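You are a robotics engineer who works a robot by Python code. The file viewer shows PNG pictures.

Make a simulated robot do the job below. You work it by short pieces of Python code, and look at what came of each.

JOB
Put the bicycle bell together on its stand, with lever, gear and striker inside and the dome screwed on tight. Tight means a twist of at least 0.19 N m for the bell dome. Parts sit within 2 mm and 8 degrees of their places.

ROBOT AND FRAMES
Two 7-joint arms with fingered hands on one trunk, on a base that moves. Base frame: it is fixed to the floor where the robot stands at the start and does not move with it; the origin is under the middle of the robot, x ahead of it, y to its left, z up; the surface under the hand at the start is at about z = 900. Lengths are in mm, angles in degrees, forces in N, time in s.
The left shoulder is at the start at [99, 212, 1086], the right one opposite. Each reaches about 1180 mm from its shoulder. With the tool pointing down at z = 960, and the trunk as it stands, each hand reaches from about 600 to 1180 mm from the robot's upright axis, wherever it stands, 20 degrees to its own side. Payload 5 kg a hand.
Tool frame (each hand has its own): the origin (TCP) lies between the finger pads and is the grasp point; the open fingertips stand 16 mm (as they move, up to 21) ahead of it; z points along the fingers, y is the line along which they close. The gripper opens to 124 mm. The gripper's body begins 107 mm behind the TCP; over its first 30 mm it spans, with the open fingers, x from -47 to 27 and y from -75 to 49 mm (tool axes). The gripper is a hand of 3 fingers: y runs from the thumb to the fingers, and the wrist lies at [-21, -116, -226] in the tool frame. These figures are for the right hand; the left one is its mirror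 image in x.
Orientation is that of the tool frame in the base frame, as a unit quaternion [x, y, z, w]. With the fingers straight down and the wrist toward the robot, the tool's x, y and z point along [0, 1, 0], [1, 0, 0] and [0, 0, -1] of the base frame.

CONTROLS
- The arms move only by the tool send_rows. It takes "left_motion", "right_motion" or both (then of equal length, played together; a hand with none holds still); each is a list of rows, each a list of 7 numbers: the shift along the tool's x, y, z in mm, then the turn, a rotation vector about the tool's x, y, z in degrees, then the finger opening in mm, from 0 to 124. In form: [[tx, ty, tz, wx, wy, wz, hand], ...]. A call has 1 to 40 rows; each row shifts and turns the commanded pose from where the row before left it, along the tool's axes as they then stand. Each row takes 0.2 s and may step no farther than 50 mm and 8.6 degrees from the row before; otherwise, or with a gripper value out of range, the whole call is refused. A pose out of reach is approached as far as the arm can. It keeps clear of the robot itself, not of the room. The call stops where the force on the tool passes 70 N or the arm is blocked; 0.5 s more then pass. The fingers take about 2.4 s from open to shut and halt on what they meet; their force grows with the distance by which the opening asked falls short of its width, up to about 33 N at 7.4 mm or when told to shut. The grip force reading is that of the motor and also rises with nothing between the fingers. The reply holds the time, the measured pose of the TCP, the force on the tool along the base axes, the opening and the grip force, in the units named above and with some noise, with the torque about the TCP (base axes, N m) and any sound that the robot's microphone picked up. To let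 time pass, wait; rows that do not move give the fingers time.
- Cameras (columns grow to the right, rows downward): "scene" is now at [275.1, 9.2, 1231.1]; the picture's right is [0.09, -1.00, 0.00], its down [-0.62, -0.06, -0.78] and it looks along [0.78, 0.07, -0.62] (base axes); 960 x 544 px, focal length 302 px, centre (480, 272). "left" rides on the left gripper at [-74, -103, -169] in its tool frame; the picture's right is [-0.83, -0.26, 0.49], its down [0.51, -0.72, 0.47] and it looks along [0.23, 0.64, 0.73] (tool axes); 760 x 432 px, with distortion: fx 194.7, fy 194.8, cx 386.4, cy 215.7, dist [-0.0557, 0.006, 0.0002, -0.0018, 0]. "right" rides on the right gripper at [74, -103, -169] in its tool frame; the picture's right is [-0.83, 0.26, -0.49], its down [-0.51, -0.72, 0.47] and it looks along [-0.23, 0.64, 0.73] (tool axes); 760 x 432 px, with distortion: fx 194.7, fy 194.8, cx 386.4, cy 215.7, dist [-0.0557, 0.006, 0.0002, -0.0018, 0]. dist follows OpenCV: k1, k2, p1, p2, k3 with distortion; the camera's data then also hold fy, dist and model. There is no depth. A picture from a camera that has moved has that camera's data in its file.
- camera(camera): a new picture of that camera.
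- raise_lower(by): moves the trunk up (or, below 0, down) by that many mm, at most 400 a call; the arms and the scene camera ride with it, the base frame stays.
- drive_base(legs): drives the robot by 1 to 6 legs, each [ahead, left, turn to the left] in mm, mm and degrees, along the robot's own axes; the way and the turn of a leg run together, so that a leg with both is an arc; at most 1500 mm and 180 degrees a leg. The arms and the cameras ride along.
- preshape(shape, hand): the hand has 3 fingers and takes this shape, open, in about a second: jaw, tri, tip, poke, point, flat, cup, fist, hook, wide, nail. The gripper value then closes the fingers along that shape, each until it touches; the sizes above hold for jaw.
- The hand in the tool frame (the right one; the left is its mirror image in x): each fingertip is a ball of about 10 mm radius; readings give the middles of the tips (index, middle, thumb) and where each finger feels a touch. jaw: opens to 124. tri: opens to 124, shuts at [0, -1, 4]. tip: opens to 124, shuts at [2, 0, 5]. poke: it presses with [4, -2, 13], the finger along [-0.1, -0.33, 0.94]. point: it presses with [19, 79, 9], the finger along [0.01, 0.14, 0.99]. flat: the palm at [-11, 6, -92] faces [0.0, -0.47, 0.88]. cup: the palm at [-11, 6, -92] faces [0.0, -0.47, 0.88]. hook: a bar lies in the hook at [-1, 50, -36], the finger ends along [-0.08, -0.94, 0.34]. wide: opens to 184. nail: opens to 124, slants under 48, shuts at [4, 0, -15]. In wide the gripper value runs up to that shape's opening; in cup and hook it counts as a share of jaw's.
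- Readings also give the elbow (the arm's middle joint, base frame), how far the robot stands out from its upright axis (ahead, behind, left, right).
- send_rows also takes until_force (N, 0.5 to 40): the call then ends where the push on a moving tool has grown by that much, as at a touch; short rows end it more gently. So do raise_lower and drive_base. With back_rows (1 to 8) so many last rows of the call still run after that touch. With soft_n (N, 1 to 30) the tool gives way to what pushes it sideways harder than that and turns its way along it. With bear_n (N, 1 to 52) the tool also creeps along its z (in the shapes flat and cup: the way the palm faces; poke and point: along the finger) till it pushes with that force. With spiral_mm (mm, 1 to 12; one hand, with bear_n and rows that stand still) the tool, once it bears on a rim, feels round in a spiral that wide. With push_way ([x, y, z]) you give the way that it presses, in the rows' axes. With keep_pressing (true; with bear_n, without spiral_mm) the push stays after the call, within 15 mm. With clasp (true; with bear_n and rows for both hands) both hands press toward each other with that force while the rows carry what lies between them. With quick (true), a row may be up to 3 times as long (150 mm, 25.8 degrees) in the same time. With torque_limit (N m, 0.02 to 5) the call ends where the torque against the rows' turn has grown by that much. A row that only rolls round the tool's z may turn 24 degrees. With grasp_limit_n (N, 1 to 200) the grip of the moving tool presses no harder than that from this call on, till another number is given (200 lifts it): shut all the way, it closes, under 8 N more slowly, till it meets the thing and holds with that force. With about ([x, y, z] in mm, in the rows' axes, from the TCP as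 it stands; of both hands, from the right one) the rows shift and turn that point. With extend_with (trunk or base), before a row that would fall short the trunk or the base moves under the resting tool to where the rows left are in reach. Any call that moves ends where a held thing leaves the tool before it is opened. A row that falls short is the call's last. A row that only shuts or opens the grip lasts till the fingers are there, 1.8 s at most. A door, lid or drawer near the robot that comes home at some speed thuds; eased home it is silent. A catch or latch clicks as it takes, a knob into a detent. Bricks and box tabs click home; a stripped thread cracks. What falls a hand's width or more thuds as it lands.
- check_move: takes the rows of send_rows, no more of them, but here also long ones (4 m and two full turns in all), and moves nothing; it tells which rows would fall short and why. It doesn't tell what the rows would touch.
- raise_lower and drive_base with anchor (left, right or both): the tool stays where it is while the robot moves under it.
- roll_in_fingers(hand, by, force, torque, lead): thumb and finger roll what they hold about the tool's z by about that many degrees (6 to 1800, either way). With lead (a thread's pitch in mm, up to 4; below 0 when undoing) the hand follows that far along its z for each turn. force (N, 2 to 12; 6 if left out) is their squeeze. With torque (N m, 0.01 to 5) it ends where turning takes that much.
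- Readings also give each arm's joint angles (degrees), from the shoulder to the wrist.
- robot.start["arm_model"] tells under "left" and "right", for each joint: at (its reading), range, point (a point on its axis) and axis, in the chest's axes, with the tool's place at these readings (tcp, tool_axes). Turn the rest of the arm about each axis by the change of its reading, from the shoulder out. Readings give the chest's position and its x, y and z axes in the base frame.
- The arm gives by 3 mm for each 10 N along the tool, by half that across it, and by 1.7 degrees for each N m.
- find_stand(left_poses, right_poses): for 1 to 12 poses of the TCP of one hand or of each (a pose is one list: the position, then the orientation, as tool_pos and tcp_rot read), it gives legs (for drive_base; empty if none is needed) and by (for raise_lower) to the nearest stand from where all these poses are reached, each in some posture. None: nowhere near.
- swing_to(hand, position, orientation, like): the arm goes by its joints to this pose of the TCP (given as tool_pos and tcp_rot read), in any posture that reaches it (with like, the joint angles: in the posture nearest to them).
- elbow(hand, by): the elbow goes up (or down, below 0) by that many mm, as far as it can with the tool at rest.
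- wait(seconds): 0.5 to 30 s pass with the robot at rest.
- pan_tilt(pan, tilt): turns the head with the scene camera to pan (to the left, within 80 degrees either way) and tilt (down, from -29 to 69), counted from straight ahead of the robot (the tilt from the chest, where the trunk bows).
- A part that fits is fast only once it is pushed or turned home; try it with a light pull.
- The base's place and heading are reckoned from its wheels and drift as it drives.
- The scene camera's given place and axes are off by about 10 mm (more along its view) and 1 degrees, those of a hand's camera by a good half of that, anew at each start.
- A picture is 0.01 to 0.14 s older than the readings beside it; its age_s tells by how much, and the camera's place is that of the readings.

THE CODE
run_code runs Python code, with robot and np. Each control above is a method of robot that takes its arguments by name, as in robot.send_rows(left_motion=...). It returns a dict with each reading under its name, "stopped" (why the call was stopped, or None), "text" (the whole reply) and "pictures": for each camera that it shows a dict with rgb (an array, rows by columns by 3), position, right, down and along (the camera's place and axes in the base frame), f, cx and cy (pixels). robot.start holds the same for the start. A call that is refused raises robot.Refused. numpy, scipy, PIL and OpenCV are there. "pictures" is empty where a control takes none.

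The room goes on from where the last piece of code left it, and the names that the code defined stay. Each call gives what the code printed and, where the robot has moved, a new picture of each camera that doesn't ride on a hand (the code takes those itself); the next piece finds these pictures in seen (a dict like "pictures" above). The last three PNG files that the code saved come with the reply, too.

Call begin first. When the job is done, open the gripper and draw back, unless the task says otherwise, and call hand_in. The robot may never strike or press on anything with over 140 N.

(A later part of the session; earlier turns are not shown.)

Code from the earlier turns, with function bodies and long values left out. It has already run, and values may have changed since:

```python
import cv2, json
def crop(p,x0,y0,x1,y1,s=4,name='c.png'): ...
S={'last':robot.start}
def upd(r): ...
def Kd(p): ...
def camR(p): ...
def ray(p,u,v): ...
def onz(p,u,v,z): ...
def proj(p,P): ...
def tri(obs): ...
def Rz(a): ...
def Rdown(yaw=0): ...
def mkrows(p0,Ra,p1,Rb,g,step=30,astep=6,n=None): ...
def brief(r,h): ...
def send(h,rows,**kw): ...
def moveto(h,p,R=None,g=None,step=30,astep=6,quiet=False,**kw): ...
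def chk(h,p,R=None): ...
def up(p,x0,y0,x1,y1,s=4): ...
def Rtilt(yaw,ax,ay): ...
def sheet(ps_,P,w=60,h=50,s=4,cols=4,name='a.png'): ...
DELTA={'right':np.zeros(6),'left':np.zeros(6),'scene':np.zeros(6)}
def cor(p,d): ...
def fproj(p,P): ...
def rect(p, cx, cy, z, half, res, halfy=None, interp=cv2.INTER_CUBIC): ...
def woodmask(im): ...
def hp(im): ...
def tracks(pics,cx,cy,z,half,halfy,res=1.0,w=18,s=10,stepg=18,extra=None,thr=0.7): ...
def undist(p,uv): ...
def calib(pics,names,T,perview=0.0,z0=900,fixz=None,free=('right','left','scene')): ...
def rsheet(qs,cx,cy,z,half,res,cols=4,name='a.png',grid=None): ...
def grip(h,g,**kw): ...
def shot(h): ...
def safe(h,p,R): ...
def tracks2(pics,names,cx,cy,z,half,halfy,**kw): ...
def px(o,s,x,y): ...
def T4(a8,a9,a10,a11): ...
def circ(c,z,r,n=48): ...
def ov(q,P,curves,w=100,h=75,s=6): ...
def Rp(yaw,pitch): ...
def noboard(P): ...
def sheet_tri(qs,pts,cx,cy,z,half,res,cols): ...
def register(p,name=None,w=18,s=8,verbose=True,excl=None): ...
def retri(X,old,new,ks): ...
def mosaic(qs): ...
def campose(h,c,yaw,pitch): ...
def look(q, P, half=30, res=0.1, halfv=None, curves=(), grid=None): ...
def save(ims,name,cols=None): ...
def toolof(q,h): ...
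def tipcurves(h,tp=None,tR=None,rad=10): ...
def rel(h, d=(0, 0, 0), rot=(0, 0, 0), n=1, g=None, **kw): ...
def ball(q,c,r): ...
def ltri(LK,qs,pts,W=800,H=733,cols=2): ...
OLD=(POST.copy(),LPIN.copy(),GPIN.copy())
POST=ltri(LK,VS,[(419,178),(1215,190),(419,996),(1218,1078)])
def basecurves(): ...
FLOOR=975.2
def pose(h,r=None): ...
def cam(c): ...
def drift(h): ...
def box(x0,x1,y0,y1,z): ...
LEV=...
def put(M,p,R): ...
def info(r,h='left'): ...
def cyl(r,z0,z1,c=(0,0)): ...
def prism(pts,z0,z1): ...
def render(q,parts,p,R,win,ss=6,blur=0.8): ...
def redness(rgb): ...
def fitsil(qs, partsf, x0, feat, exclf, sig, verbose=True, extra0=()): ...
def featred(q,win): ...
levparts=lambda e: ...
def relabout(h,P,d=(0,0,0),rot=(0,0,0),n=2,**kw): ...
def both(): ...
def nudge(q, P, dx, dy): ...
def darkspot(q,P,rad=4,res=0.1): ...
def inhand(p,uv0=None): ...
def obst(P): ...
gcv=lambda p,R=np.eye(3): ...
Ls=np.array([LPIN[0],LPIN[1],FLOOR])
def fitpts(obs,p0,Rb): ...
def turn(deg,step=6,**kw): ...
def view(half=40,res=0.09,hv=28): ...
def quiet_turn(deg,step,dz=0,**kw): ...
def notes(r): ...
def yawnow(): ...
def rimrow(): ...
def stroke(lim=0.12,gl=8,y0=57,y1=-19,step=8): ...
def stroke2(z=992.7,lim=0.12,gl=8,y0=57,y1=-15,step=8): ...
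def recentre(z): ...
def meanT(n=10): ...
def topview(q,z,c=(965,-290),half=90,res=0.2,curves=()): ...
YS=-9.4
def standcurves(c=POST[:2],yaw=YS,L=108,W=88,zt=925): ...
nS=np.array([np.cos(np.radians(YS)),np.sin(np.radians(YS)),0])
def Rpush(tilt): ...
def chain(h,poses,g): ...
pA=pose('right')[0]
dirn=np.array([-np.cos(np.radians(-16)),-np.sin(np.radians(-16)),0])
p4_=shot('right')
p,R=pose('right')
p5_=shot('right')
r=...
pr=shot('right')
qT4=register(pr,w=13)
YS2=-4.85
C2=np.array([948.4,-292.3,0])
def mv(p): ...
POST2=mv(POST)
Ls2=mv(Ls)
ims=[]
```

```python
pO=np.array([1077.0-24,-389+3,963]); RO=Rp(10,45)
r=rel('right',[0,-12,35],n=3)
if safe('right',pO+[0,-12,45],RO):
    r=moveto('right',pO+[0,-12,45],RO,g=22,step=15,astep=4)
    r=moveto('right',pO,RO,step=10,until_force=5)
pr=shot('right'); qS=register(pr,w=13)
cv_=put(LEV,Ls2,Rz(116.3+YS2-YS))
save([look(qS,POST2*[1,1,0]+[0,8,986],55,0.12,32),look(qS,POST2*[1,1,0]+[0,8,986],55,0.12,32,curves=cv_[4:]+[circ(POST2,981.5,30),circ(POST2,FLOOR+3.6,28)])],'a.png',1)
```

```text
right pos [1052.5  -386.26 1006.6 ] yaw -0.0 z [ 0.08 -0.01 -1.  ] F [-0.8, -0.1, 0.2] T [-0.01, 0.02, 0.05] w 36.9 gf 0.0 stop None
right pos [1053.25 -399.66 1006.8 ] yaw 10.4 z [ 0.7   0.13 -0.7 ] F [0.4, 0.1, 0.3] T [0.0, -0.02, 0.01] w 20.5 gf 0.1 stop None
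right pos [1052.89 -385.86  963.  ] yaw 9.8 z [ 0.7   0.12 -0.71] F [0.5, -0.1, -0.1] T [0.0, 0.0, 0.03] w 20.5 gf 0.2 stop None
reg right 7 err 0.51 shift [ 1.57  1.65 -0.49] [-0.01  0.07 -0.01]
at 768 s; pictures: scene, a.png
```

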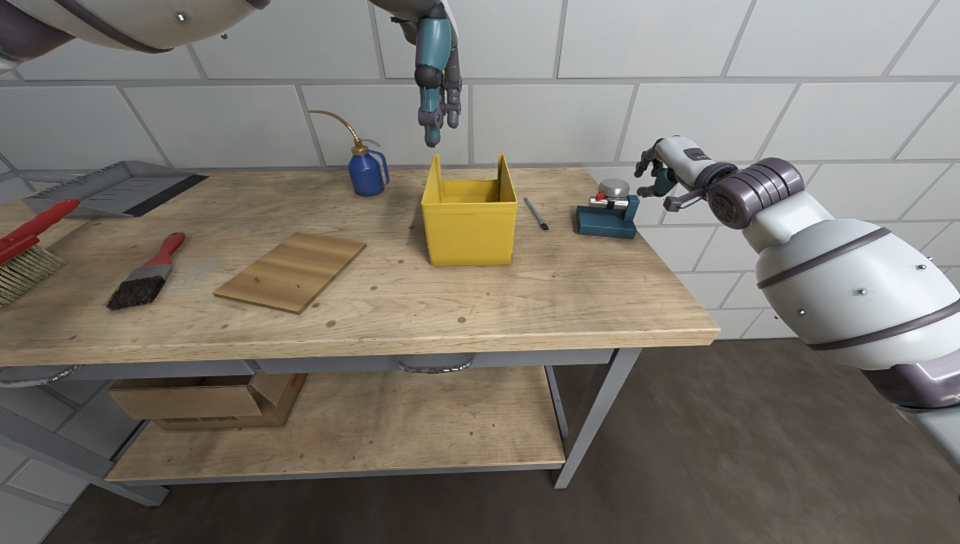

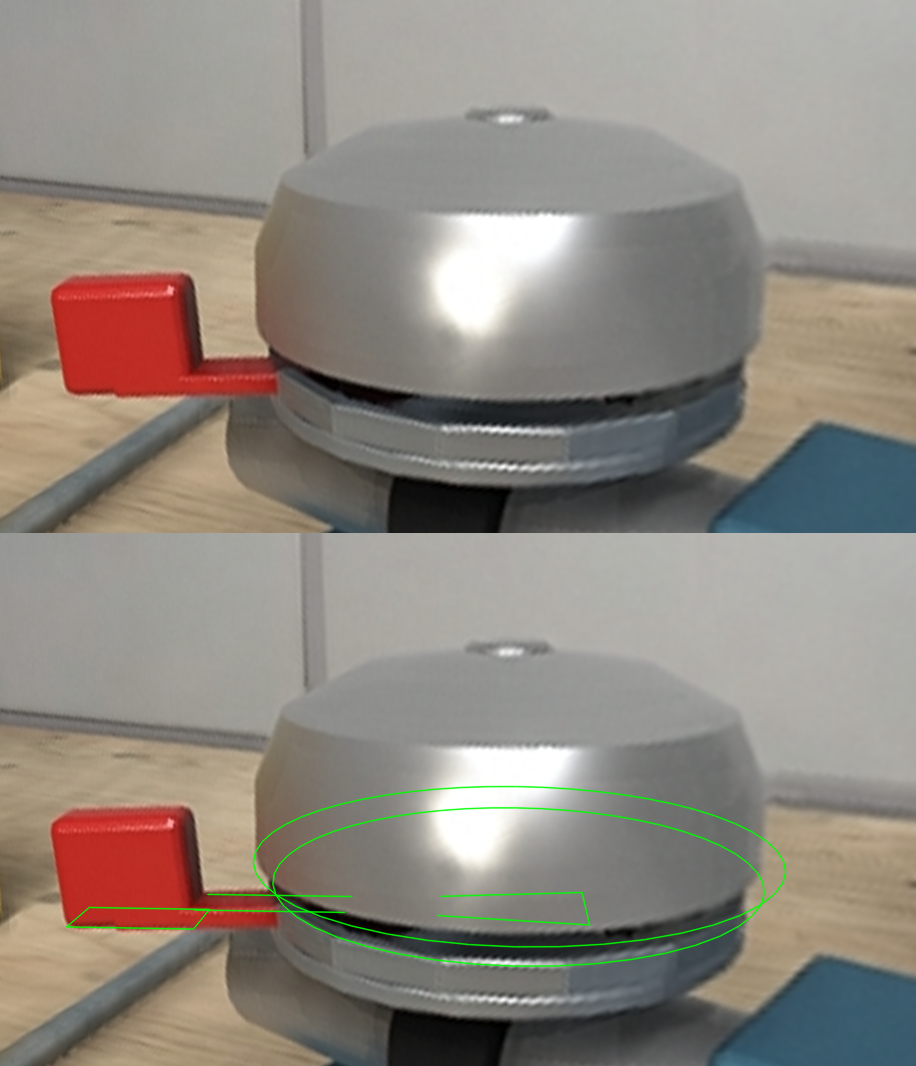

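```python
def avgshot(h,n=4):
    ps_=[shot(h) for i in range(n)]
    p=dict(ps_[-1]); p['rgb']=np.clip(np.mean([x['rgb'].astype(float) for x in ps_],0),0,255).astype(np.uint8); return p
def gam(im,g=0.55): return (255*(im/255.)**g).astype(np.uint8)
ims=[]
for dz_ in (0,-10,-10):
    if dz_: r=rel('right',[0,0,dz_],n=3,until_force=4)
    p=avgshot('right',3); q=cor(p,DELTA['right']); print(q['position'])
    ims.append(gam(look(q,POST2*[1,1,0]+[0,8,981],55,0.1,16)[0]))
save(ims,'a.png',1)
```

```text
[ 851.91 -348.49 1015.42]
right pos [1052.3  -386.36  952.5 ] yaw 9.8 z [ 0.7   0.12 -0.7 ] F [0.0, 0.3, -0.1] T [0.01, 0.01, -0.02] w 20.5 gf 0.0 stop None
[ 854.01 -348.67 1004.33]
right pos [1051.89 -385.67  943.7 ] yaw 9.9 z [ 0.7   0.12 -0.71] F [-0.2, -0.4, 0.1] T [0.01, 0.0, -0.01] w 20.5 gf 0.0 stop None
[ 853.01 -348.58  995.22]
at 775 s; pictures: scene, a.png
```

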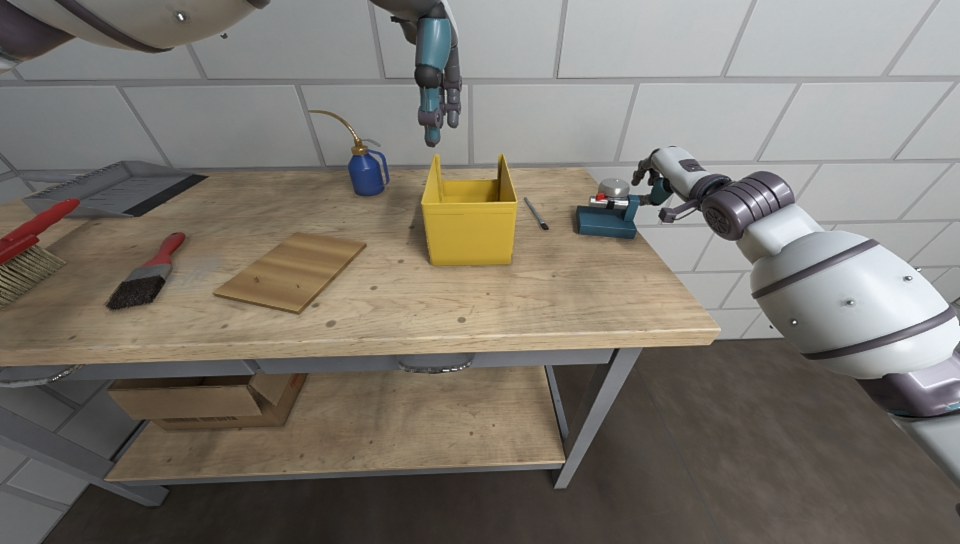

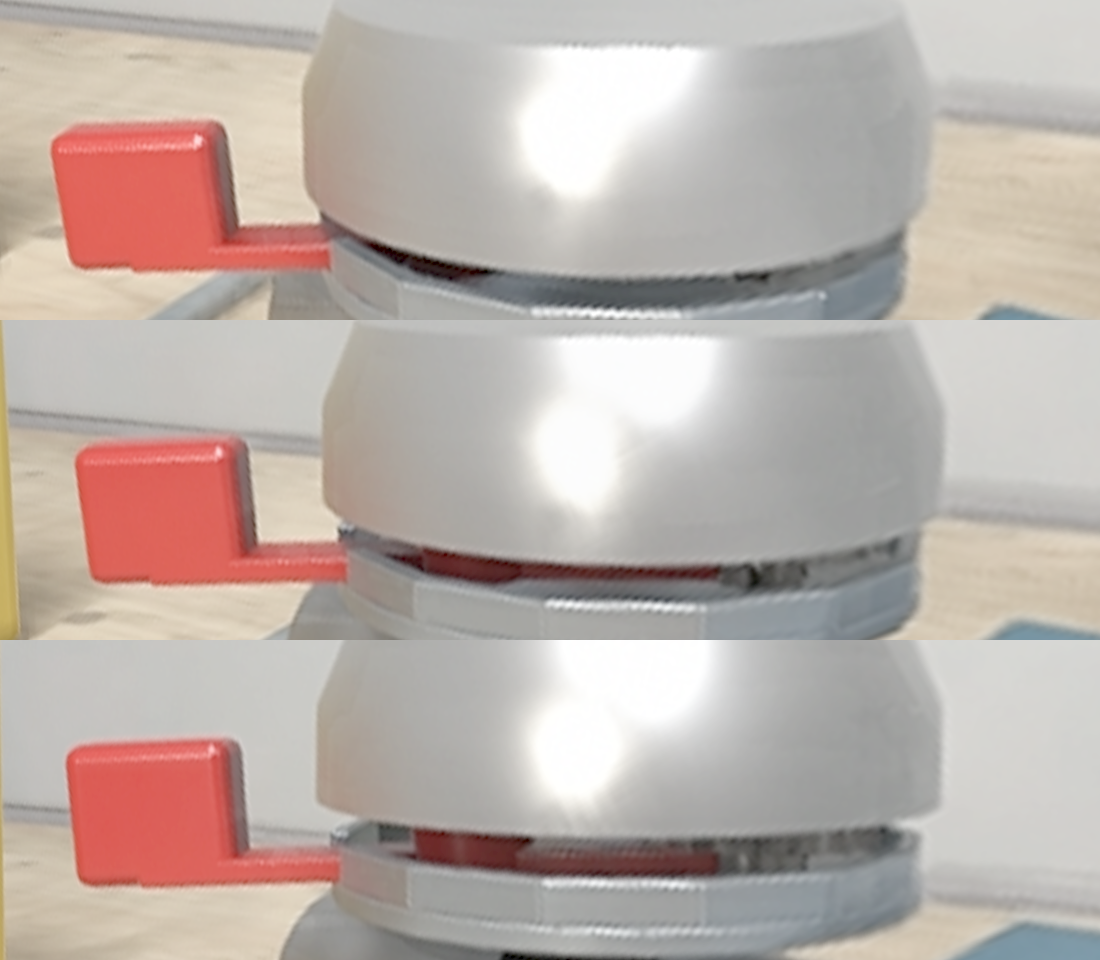

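```python
r=rel('right',[0,-15,65],n=4,until_force=6)
if safe('right',[1035,-430,1065],Rp(5,30)): r=moveto('right',[1035,-430,1065],Rp(5,30),step=20)
if safe('right',[880,-520,1110],Rp(5,25)): r=moveto('right',[880,-520,1110],Rp(5,25),step=25)
if safe('left',[800,170,1150],Rp(0,10)): r=moveto('left',[800,170,1150],Rp(0,10),step=25)
for h in ('left','right'):
    upd(robot.preshape(shape='jaw',hand=h)); r=grip(h,110,grasp_limit_n=200); print(h,r[h+'_grip_width'],r['stopped'],notes(r))
upd(robot.wait(seconds=2))
sc=robot.camera(camera='scene')['pictures']['scene']['rgb']
save([cv2.resize(sc[130:330,330:730],None,fx=2.5,fy=2.5,interpolation=cv2.INTER_CUBIC)],'a.png')
```

```text
right pos [1052.35 -401.16 1009.5 ] yaw 9.9 z [ 0.7   0.12 -0.71] F [-0.2, -0.4, 0.5] T [-0.01, 0.01, -0.02] w 20.5 gf 0.1 stop None
right pos [1035.96 -428.63 1063.4 ] yaw 4.8 z [ 0.5   0.04 -0.87] F [0.6, -0.5, 0.5] T [-0.01, 0.01, 0.01] w 20.5 gf 0.0 stop None
right pos [ 878.9  -520.72 1110.4 ] yaw 5.1 z [ 0.43  0.03 -0.9 ] F [-0.1, 0.5, 0.3] T [0.02, 0.01, -0.01] w 20.5 gf 0.1 stop None
left pos [ 799.49  170.58 1149.  ] yaw -0.0 z [ 0.17  0.   -0.98] F [0.5, -0.6, 0.8] T [0.01, 0.01, -0.01] w 73.1 gf 0.0 stop None
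left 110.9 None []
right 113.2 None []
at 791 s; pictures: scene, a.png
```

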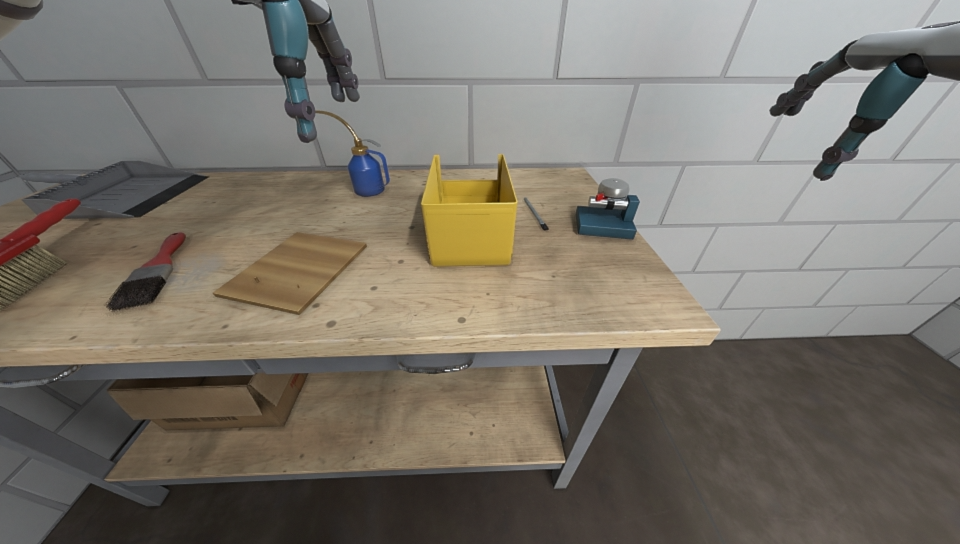

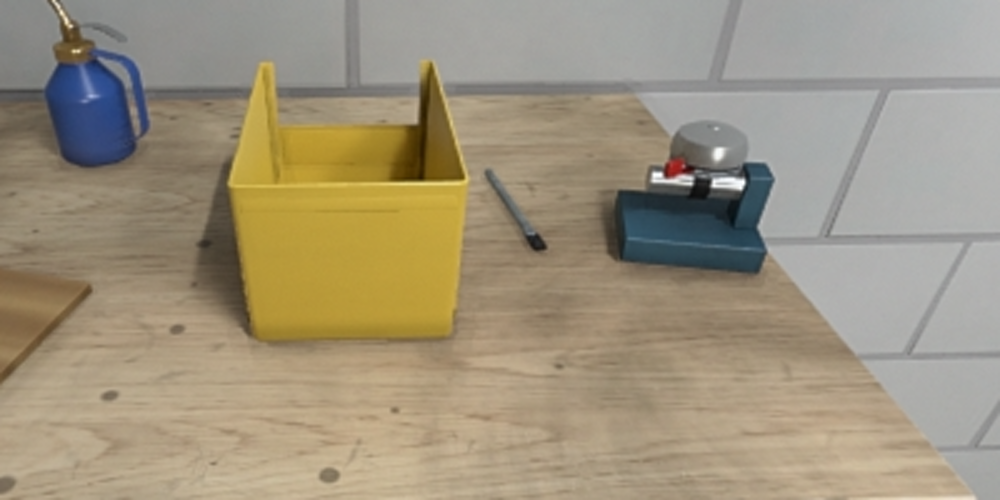

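Request:
hand_in()

```text
Handed in.
```

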